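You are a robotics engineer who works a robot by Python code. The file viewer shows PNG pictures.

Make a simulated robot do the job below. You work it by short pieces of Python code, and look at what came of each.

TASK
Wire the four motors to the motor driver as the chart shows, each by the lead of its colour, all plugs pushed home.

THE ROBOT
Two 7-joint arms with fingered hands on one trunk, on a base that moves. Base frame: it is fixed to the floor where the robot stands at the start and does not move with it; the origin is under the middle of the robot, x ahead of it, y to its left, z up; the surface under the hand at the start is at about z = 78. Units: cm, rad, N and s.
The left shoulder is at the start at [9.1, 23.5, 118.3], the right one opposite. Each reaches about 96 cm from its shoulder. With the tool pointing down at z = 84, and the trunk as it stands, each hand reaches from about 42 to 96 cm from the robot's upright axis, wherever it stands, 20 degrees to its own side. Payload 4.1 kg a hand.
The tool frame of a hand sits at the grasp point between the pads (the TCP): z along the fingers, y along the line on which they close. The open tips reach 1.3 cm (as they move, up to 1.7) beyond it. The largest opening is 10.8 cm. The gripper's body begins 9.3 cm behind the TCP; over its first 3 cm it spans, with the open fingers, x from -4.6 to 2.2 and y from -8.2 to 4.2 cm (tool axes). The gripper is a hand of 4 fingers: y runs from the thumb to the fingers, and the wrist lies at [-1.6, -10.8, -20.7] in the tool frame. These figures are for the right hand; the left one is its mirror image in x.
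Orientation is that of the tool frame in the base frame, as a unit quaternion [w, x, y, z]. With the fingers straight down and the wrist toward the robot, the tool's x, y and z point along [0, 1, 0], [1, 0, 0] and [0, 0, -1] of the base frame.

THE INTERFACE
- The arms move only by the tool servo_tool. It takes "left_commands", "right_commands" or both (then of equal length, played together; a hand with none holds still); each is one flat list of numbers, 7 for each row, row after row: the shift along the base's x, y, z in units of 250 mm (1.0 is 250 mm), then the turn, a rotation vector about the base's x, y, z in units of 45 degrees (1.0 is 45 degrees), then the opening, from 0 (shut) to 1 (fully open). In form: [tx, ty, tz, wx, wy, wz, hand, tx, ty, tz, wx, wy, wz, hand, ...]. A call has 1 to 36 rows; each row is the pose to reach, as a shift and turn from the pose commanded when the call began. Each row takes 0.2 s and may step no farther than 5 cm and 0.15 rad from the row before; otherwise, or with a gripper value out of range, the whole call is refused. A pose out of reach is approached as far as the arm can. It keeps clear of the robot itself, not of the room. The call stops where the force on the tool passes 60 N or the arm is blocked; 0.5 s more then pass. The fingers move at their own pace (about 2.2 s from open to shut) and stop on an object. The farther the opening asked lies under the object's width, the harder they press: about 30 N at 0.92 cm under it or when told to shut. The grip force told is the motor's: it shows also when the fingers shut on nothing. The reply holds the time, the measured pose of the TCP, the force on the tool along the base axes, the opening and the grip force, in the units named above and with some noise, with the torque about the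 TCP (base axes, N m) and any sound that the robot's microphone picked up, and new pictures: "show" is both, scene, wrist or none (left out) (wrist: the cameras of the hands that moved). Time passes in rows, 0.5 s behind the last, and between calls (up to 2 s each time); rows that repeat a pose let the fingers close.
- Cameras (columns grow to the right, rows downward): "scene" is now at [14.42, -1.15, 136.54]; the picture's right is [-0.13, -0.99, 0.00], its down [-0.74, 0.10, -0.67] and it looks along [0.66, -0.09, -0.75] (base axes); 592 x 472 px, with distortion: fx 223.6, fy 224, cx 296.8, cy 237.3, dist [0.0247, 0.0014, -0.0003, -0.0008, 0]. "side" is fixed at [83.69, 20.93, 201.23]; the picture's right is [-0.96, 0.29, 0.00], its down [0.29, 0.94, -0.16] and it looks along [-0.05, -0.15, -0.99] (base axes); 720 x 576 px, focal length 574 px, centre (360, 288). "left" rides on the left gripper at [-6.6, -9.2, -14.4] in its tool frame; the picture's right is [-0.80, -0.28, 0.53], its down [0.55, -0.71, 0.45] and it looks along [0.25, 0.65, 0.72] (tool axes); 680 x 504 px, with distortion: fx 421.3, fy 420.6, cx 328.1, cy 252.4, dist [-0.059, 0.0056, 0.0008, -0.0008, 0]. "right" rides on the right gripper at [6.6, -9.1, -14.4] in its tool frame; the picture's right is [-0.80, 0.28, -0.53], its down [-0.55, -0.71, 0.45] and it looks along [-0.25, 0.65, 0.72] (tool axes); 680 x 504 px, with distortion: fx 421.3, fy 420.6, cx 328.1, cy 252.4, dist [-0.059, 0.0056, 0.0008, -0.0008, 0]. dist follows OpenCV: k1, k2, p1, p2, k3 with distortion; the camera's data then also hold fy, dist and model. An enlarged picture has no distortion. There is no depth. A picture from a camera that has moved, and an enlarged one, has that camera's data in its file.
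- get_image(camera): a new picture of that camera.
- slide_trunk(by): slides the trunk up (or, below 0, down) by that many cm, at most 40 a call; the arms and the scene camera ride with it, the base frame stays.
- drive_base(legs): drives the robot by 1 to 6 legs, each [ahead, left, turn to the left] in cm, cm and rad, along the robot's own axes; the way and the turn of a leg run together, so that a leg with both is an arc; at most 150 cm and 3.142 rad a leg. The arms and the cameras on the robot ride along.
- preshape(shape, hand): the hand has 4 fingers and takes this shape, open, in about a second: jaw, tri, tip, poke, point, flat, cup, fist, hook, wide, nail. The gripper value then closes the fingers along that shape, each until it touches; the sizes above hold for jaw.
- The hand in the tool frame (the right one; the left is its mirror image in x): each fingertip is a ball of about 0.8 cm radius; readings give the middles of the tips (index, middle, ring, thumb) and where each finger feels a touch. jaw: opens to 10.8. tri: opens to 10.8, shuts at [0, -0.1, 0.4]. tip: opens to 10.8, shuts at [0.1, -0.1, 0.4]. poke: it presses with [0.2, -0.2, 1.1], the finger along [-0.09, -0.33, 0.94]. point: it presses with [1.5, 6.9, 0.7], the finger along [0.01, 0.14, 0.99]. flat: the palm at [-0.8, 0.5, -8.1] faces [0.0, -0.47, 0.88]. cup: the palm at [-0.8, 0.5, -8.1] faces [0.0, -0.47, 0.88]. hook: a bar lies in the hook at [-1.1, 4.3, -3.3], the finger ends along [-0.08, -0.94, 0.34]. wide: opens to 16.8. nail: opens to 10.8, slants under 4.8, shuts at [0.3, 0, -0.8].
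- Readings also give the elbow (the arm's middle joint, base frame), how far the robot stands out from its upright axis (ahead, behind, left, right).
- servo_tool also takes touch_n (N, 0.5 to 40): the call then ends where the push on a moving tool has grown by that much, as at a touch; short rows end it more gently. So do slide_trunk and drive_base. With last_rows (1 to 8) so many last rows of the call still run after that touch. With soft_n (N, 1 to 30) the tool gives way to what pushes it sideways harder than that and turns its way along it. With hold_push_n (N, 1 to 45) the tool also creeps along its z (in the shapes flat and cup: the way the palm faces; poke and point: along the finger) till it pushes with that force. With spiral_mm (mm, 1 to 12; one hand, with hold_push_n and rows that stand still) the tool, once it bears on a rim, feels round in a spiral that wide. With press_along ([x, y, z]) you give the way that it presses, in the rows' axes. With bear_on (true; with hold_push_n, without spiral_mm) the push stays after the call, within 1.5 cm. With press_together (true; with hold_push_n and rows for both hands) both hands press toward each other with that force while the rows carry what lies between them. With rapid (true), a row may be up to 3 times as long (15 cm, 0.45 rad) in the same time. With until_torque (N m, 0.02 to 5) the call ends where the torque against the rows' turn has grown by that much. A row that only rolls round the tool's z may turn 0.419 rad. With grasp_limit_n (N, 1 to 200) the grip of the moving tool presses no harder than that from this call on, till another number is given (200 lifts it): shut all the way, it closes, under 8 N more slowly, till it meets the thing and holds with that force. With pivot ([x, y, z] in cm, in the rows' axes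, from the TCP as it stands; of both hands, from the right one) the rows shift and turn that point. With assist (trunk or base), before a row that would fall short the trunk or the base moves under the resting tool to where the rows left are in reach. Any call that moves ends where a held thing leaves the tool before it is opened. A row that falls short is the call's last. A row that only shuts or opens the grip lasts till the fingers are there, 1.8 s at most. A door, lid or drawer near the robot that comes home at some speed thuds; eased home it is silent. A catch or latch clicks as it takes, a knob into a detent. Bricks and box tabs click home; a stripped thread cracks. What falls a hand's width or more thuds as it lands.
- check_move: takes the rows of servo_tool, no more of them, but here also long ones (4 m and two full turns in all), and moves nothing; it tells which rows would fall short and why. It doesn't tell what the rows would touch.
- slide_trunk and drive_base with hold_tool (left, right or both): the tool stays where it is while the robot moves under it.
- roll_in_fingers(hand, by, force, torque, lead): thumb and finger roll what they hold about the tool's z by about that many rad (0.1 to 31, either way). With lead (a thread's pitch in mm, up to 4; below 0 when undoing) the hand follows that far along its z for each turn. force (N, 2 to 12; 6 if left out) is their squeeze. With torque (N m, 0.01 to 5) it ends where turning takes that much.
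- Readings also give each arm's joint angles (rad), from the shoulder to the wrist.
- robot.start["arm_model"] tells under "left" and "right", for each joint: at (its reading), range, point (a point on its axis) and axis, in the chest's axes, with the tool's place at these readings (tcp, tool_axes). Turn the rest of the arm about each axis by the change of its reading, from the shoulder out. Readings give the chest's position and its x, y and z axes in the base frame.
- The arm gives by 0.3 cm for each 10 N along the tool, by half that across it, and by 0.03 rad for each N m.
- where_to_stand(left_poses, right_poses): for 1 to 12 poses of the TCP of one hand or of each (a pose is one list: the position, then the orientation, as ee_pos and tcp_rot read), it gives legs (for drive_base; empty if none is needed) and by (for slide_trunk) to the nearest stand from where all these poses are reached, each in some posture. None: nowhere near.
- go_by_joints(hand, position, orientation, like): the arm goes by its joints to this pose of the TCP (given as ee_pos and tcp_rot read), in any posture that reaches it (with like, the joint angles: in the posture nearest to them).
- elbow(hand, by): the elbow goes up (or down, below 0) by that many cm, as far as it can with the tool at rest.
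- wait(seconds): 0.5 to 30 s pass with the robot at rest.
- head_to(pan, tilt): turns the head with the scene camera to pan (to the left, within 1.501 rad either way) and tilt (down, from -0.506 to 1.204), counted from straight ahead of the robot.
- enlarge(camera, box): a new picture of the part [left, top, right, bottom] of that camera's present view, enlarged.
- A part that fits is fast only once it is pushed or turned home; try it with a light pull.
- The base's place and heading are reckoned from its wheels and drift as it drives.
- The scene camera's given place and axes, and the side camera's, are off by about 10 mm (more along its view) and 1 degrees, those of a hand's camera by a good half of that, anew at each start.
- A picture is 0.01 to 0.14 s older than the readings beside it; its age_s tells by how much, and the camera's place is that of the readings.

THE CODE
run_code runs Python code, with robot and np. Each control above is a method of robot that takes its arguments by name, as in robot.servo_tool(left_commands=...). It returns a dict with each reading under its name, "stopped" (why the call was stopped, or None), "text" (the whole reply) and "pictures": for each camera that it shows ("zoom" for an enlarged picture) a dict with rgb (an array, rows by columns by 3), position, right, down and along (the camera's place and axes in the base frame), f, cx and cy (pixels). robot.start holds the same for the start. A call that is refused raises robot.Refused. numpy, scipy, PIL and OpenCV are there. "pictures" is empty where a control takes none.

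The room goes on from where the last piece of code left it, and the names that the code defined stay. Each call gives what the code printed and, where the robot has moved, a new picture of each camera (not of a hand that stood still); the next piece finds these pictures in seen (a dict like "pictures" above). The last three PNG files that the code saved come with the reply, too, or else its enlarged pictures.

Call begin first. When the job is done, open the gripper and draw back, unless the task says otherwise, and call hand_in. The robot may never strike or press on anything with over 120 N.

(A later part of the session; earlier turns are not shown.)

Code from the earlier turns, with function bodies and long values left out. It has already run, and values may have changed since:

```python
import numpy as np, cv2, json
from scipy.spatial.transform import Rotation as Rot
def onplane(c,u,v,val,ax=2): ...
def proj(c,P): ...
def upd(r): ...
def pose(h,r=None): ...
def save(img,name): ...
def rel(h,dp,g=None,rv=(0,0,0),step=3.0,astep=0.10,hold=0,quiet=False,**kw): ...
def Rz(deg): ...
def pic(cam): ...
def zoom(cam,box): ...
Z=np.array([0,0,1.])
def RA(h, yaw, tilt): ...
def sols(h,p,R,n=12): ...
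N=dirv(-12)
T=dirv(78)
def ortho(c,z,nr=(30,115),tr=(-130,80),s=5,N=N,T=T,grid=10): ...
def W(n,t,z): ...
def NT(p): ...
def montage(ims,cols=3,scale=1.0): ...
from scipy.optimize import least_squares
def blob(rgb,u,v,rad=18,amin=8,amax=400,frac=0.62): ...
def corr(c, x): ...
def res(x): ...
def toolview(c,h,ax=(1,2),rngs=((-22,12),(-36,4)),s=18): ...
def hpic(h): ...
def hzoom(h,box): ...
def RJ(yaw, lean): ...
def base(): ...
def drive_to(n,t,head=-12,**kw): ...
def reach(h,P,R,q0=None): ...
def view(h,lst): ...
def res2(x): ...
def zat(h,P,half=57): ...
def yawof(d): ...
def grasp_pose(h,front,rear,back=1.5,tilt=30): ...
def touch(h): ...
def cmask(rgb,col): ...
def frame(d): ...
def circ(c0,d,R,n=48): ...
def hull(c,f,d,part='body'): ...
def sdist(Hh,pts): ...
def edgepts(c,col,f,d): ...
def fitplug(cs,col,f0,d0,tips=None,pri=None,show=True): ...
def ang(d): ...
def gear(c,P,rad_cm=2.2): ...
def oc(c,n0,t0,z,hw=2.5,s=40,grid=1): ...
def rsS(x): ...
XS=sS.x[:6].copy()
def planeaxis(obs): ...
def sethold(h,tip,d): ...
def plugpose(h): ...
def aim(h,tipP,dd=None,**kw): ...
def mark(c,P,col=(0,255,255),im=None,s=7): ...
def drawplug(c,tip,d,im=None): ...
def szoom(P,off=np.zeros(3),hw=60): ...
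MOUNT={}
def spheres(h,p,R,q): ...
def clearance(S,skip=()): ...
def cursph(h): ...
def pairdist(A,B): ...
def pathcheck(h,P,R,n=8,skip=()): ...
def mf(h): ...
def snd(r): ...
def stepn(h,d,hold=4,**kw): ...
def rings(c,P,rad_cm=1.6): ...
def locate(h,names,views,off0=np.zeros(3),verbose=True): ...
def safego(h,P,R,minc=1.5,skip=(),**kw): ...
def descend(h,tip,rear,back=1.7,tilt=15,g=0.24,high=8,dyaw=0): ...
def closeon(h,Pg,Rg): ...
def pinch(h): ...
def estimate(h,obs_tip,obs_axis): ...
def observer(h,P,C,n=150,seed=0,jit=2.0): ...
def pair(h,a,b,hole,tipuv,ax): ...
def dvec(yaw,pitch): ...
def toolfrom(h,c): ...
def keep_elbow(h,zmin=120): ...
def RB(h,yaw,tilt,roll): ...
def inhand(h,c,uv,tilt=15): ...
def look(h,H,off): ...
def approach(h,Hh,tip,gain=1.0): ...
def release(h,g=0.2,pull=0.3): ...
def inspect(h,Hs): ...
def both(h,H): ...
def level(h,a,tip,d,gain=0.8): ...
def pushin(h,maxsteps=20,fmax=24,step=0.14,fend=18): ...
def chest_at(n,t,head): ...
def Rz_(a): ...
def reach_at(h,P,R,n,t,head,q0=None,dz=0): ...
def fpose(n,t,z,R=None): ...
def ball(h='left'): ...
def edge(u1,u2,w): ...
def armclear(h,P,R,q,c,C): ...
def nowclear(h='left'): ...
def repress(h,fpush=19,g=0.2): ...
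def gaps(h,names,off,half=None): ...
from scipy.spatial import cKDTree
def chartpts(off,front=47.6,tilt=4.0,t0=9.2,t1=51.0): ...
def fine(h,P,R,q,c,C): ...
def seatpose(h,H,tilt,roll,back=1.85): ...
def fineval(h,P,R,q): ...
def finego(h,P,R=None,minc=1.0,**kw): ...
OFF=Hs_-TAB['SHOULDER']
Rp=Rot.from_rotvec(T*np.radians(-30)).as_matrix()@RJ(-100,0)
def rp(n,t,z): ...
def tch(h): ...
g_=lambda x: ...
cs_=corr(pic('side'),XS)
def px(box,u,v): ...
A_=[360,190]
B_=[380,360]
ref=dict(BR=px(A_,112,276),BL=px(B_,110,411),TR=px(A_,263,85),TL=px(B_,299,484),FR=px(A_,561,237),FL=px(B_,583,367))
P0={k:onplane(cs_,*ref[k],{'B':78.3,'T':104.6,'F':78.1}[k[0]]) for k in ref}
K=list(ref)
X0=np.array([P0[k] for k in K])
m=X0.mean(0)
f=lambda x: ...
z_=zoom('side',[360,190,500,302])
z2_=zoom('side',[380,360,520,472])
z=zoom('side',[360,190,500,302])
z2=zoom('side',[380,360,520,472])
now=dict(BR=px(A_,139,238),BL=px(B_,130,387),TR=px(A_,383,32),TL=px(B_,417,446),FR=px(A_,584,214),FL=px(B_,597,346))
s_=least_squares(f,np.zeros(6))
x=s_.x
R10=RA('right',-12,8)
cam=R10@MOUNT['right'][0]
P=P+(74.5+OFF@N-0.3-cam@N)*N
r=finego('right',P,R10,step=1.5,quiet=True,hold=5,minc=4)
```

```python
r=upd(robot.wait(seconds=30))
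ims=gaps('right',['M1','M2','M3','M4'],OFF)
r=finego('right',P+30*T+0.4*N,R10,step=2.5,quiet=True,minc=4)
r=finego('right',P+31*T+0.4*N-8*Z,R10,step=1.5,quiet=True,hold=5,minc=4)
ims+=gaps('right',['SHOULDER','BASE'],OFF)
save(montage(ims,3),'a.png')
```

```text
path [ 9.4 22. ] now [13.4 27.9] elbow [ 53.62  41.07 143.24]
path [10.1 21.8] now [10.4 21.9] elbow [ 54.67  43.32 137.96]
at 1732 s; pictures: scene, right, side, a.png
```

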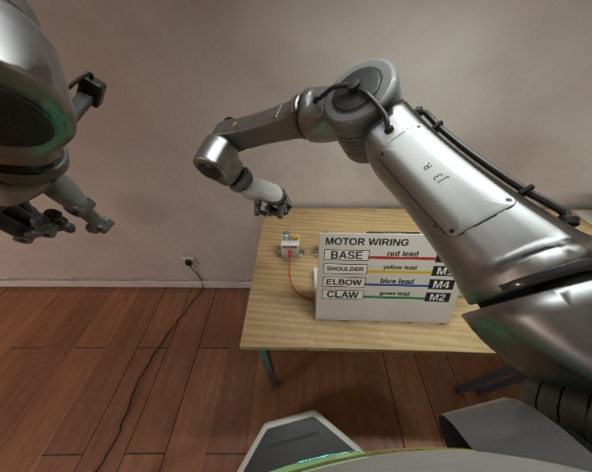

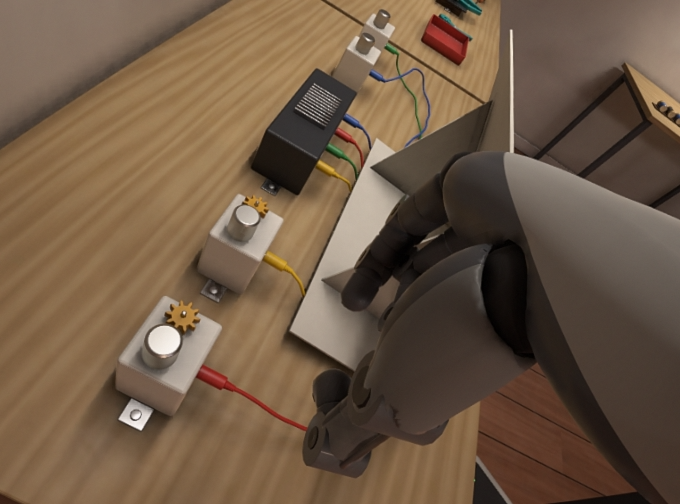

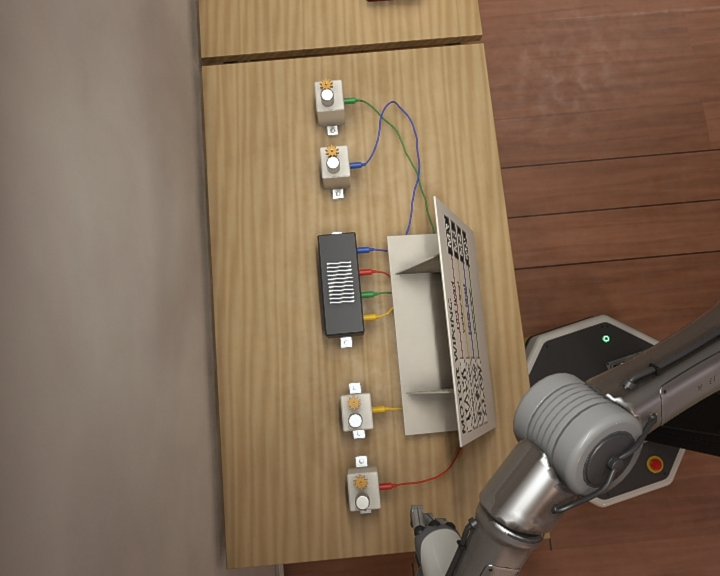

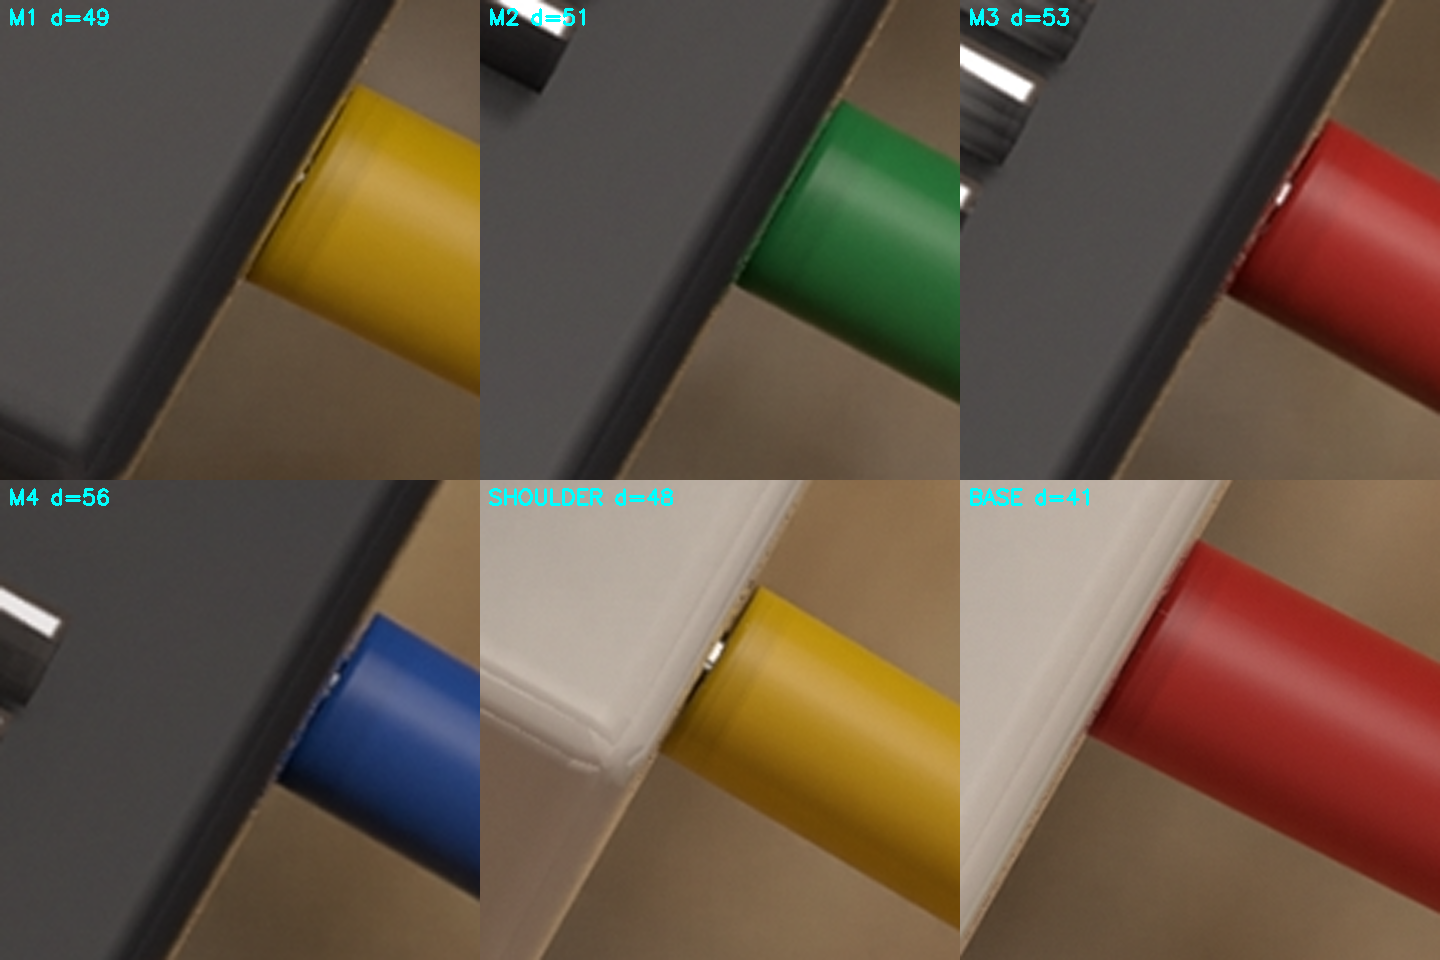

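```python
r=finego('right',pose('right')[0]-10*Z-2*T,R10,step=1.0,quiet=True,hold=5,minc=4,touch_n=3)
ims=gaps('right',['SHOULDER'],OFF)
for i in range(2):
    r=upd(robot.wait(seconds=30));ims+=gaps('right',['SHOULDER'],OFF)
save(montage(ims,3),'a.png')
```

```text
path [ 9.2 13.7] now [ 9.3 14. ] elbow [ 55.43  43.01 131.88]
at 1797 s; pictures: scene, right, side, a.png
```

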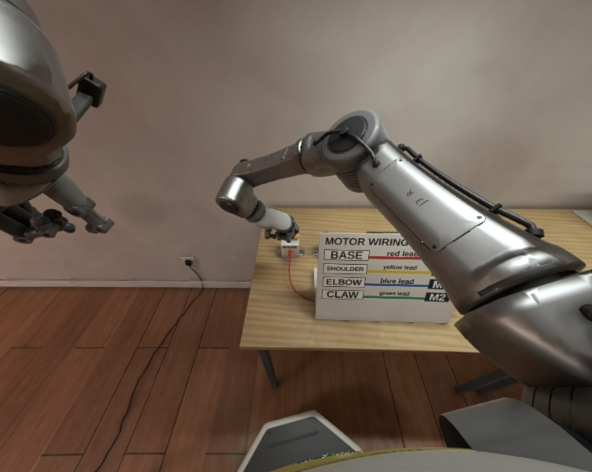

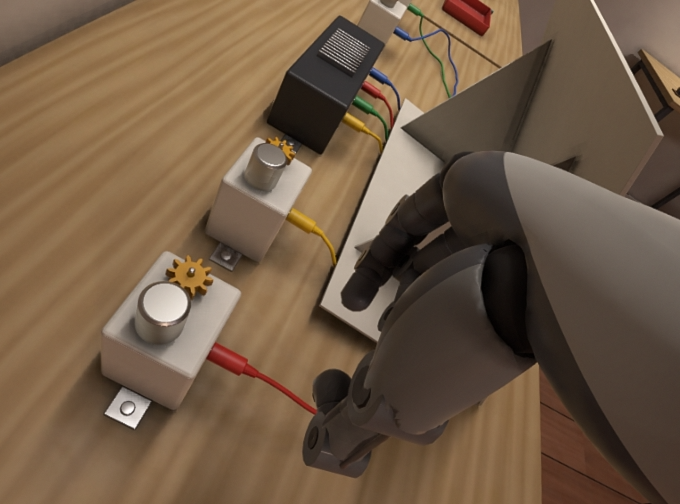

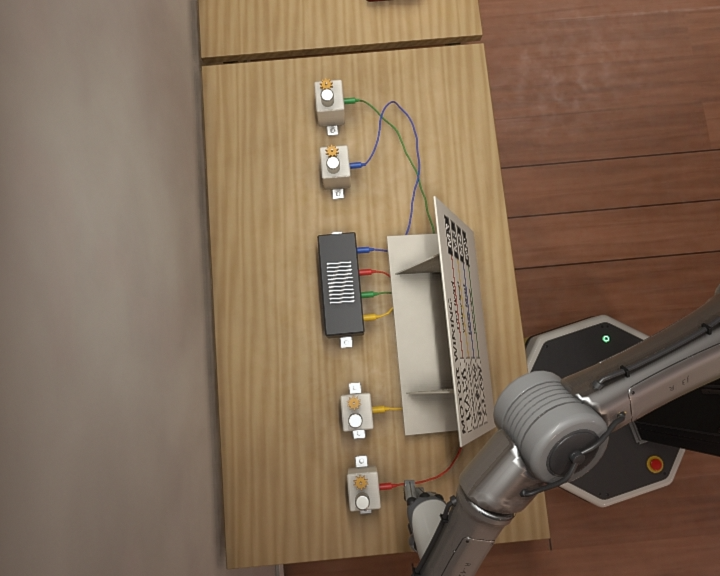

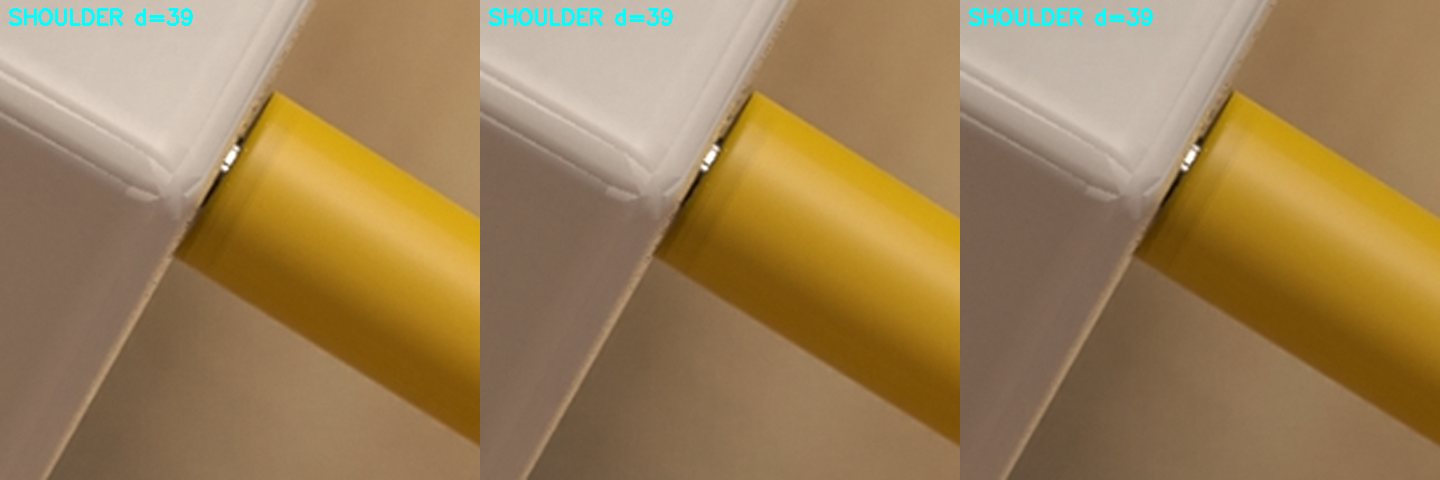

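```python
print(pose('right'), pose('left'))
r=finego('right',pose('right')[0]+27*Z,step=2,minc=4)
print(pose('right'))
```

```text
(array([82.04, 43.13, 94.71]), array([[ 0.97, -0.21,  0.14],
       [-0.21, -0.98, -0.03],
       [ 0.14,  0.  , -0.99]])) (array([ 61.02,  74.84, 124.96]), array([[-0.96,  0.19,  0.18],
       [ 0.19,  0.98, -0.04],
       [-0.18, -0.  , -0.98]]))
t 1800.6 stopped=None
 right pos [ 81.88  42.98 121.82] F [ 0.1  0.1 -0.1] w 3.26 gf 0.0 q [ 2.11  0.44 -1.99  1.03 -1.21  1.85 -0.58]
  err 0.25 cm 0.003 rad
path [ 8.4 16.1] now [19. 35.] elbow [ 50.92  41.06 148.75]
(array([ 81.88,  42.98, 121.82]), array([[ 0.97, -0.21,  0.14],
       [-0.21, -0.98, -0.03],
       [ 0.14, -0.  , -0.99]]))
at 1801 s; pictures: scene, right, side
```

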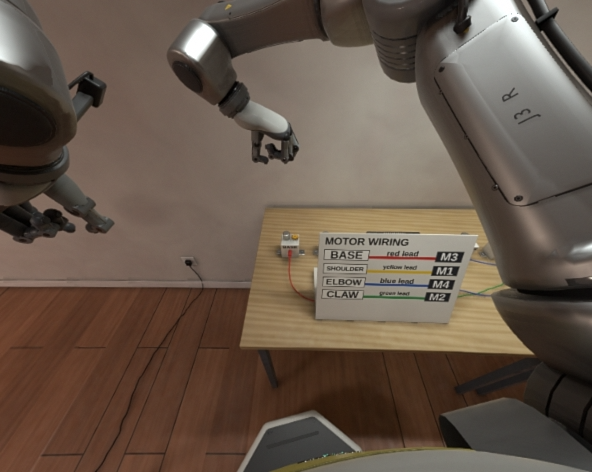

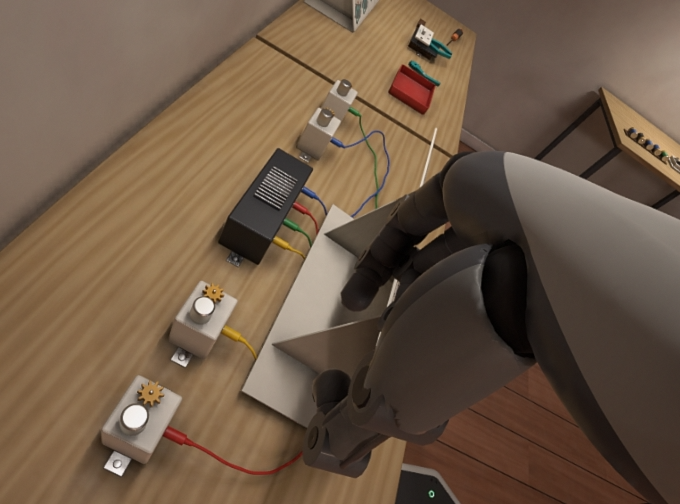

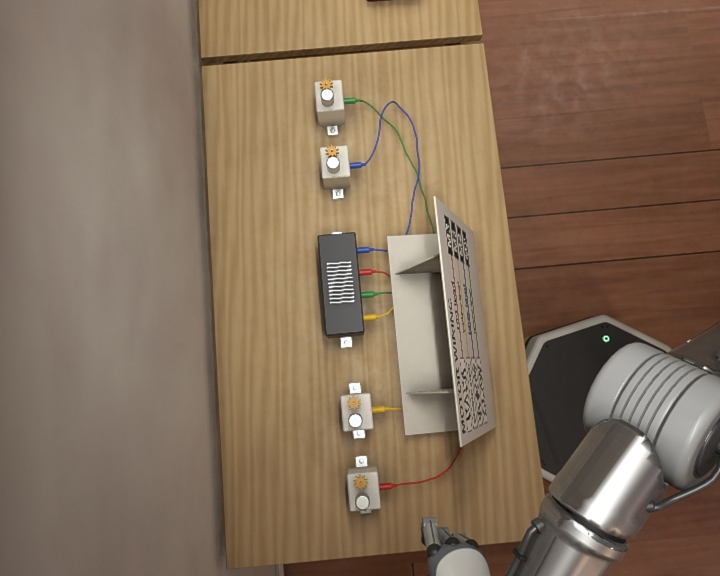

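```python
r=finego('right',W(50,45,124),minc=4)
print(pose('right')[0], pose('left')[0])
r=rel('right',[0,0,0],g=1.0,hold=6)
r=rel('left',[0,0,0],g=1.0,hold=6)
```

```text
t 1803.5 stopped=None
 right pos [ 58.42  33.6  123.87] F [0.3 0.7 0.8] w 3.26 gf 0.0 q [ 2.33  0.89 -1.94  2.02 -1.07  1.76 -0.05]
  err 0.20 cm 0.003 rad
path [16.1 35. ] now [20.9 37.3] elbow [ 45.3   25.39 157.79]
[ 58.42  33.6  123.87] [ 60.93  74.99 125.03]
t 1809.9 stopped=None
 right pos [ 58.42  33.6  123.87] F [ 0.2 -0.7 -0.2] mean [-0.05 -0.02  0.04] w 10.33 gf 0.0 q [ 2.33  0.89 -1.94  2.02 -1.07  1.76 -0.05]
t 1816.9 stopped=None
 left pos [ 61.01  74.9  125.13] F [0.  0.1 0.3] mean [0.06 0.   0.07] w 10.13 gf 0.0 q [ 2.24  1.25 -1.79  2.19 -1.43  1.82 -0.5 ]
at 1817 s; pictures: scene, right, left, side
```

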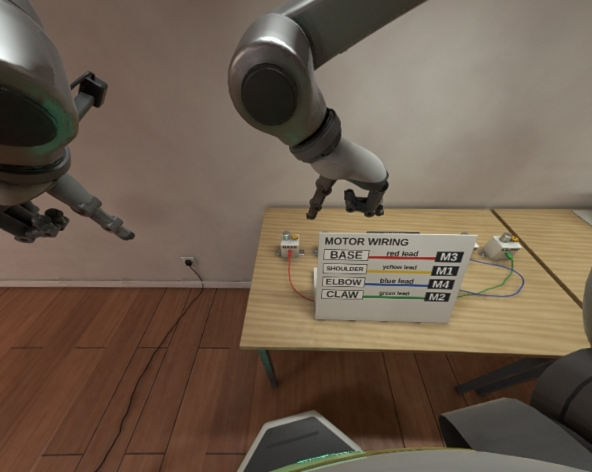

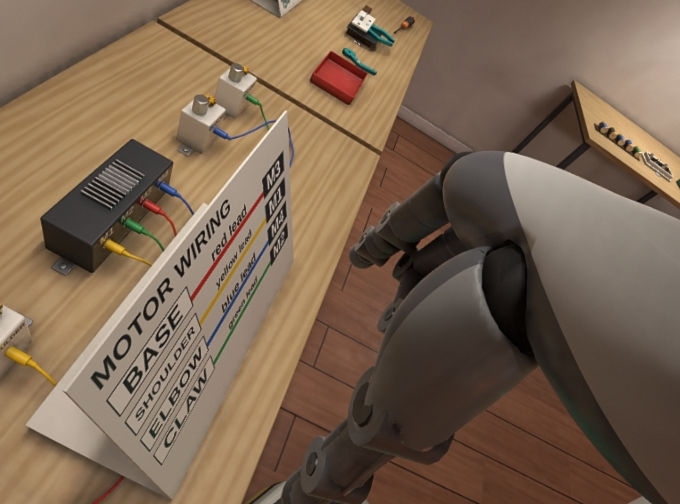

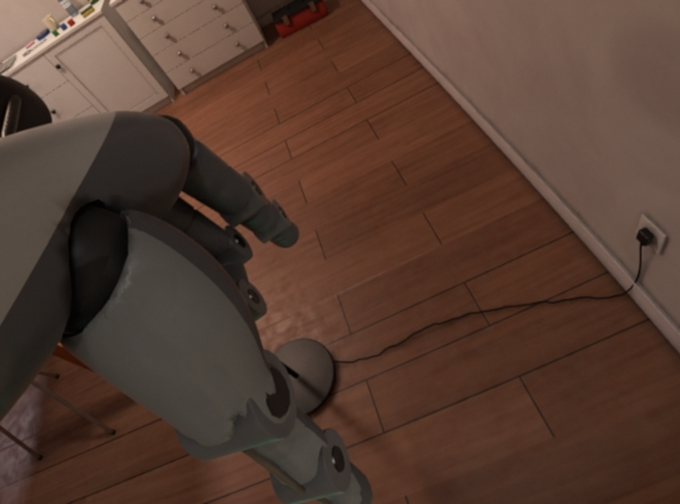

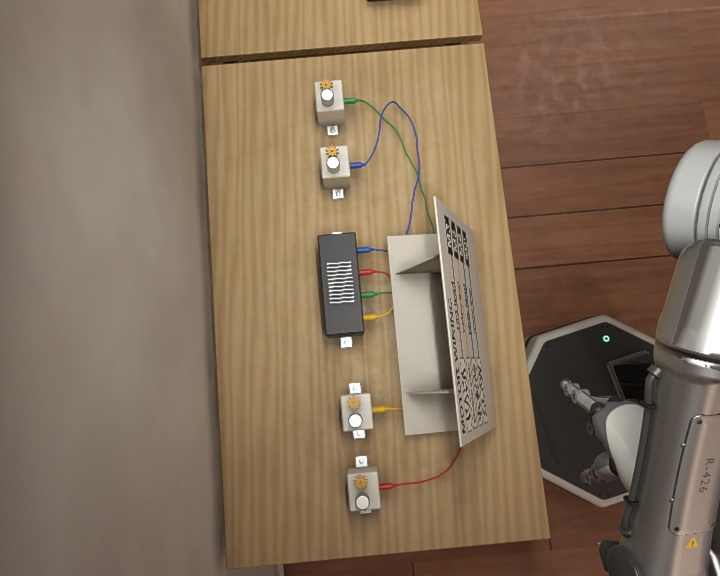

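```python
z1=robot.enlarge(camera='right',box=[20,120,230,290])
from PIL import Image
Image.fromarray(z1['pictures']['zoom']['rgb']).save('final_driver.png')
r=drive_to(-10,48,-12)
robot.wait(seconds=5)
z2=robot.enlarge(camera='side',box=[270,60,520,530])
Image.fromarray(z2['pictures']['zoom']['rgb']).save('final_side.png')
```

```text
base [-10.03  48.4    0.  ] -11.974817918234205 None
at 1827 s; pictures: scene, right, left, side, final_driver.png, final_side.png
```

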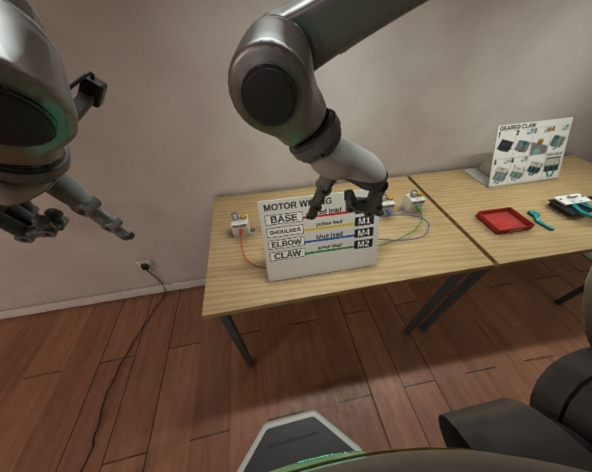

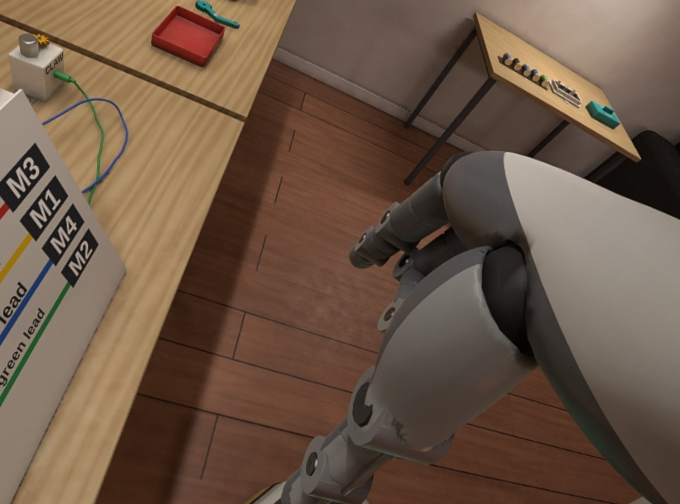

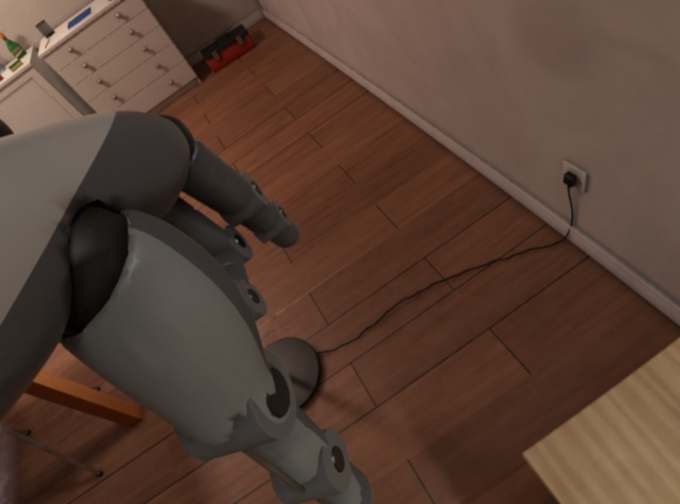

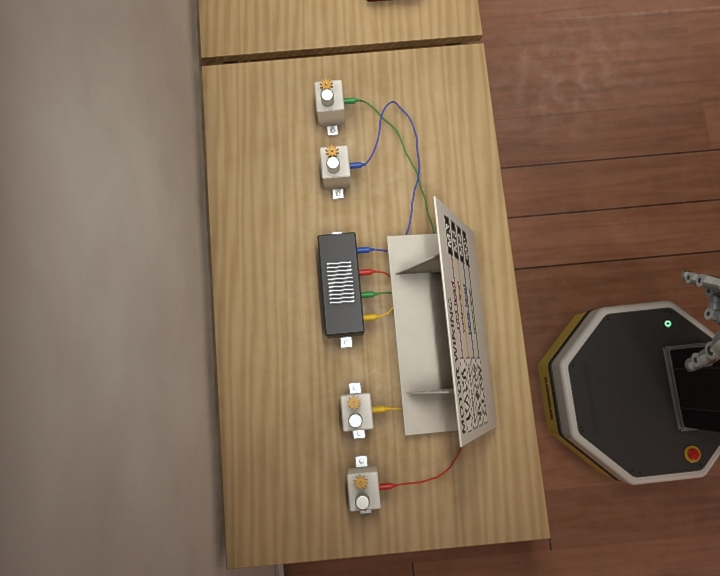

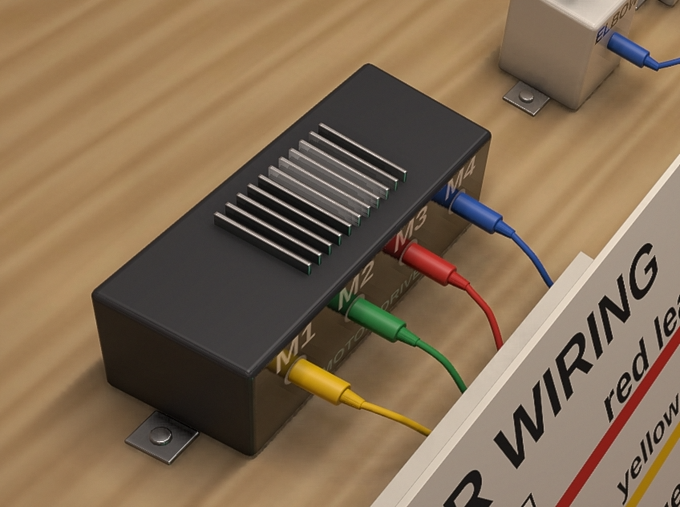

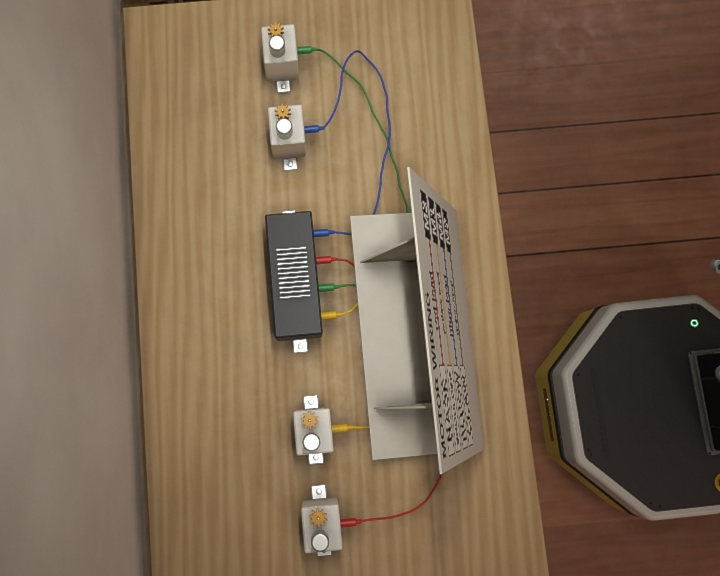

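Request:
hand_in()

```text
Handed in.
```

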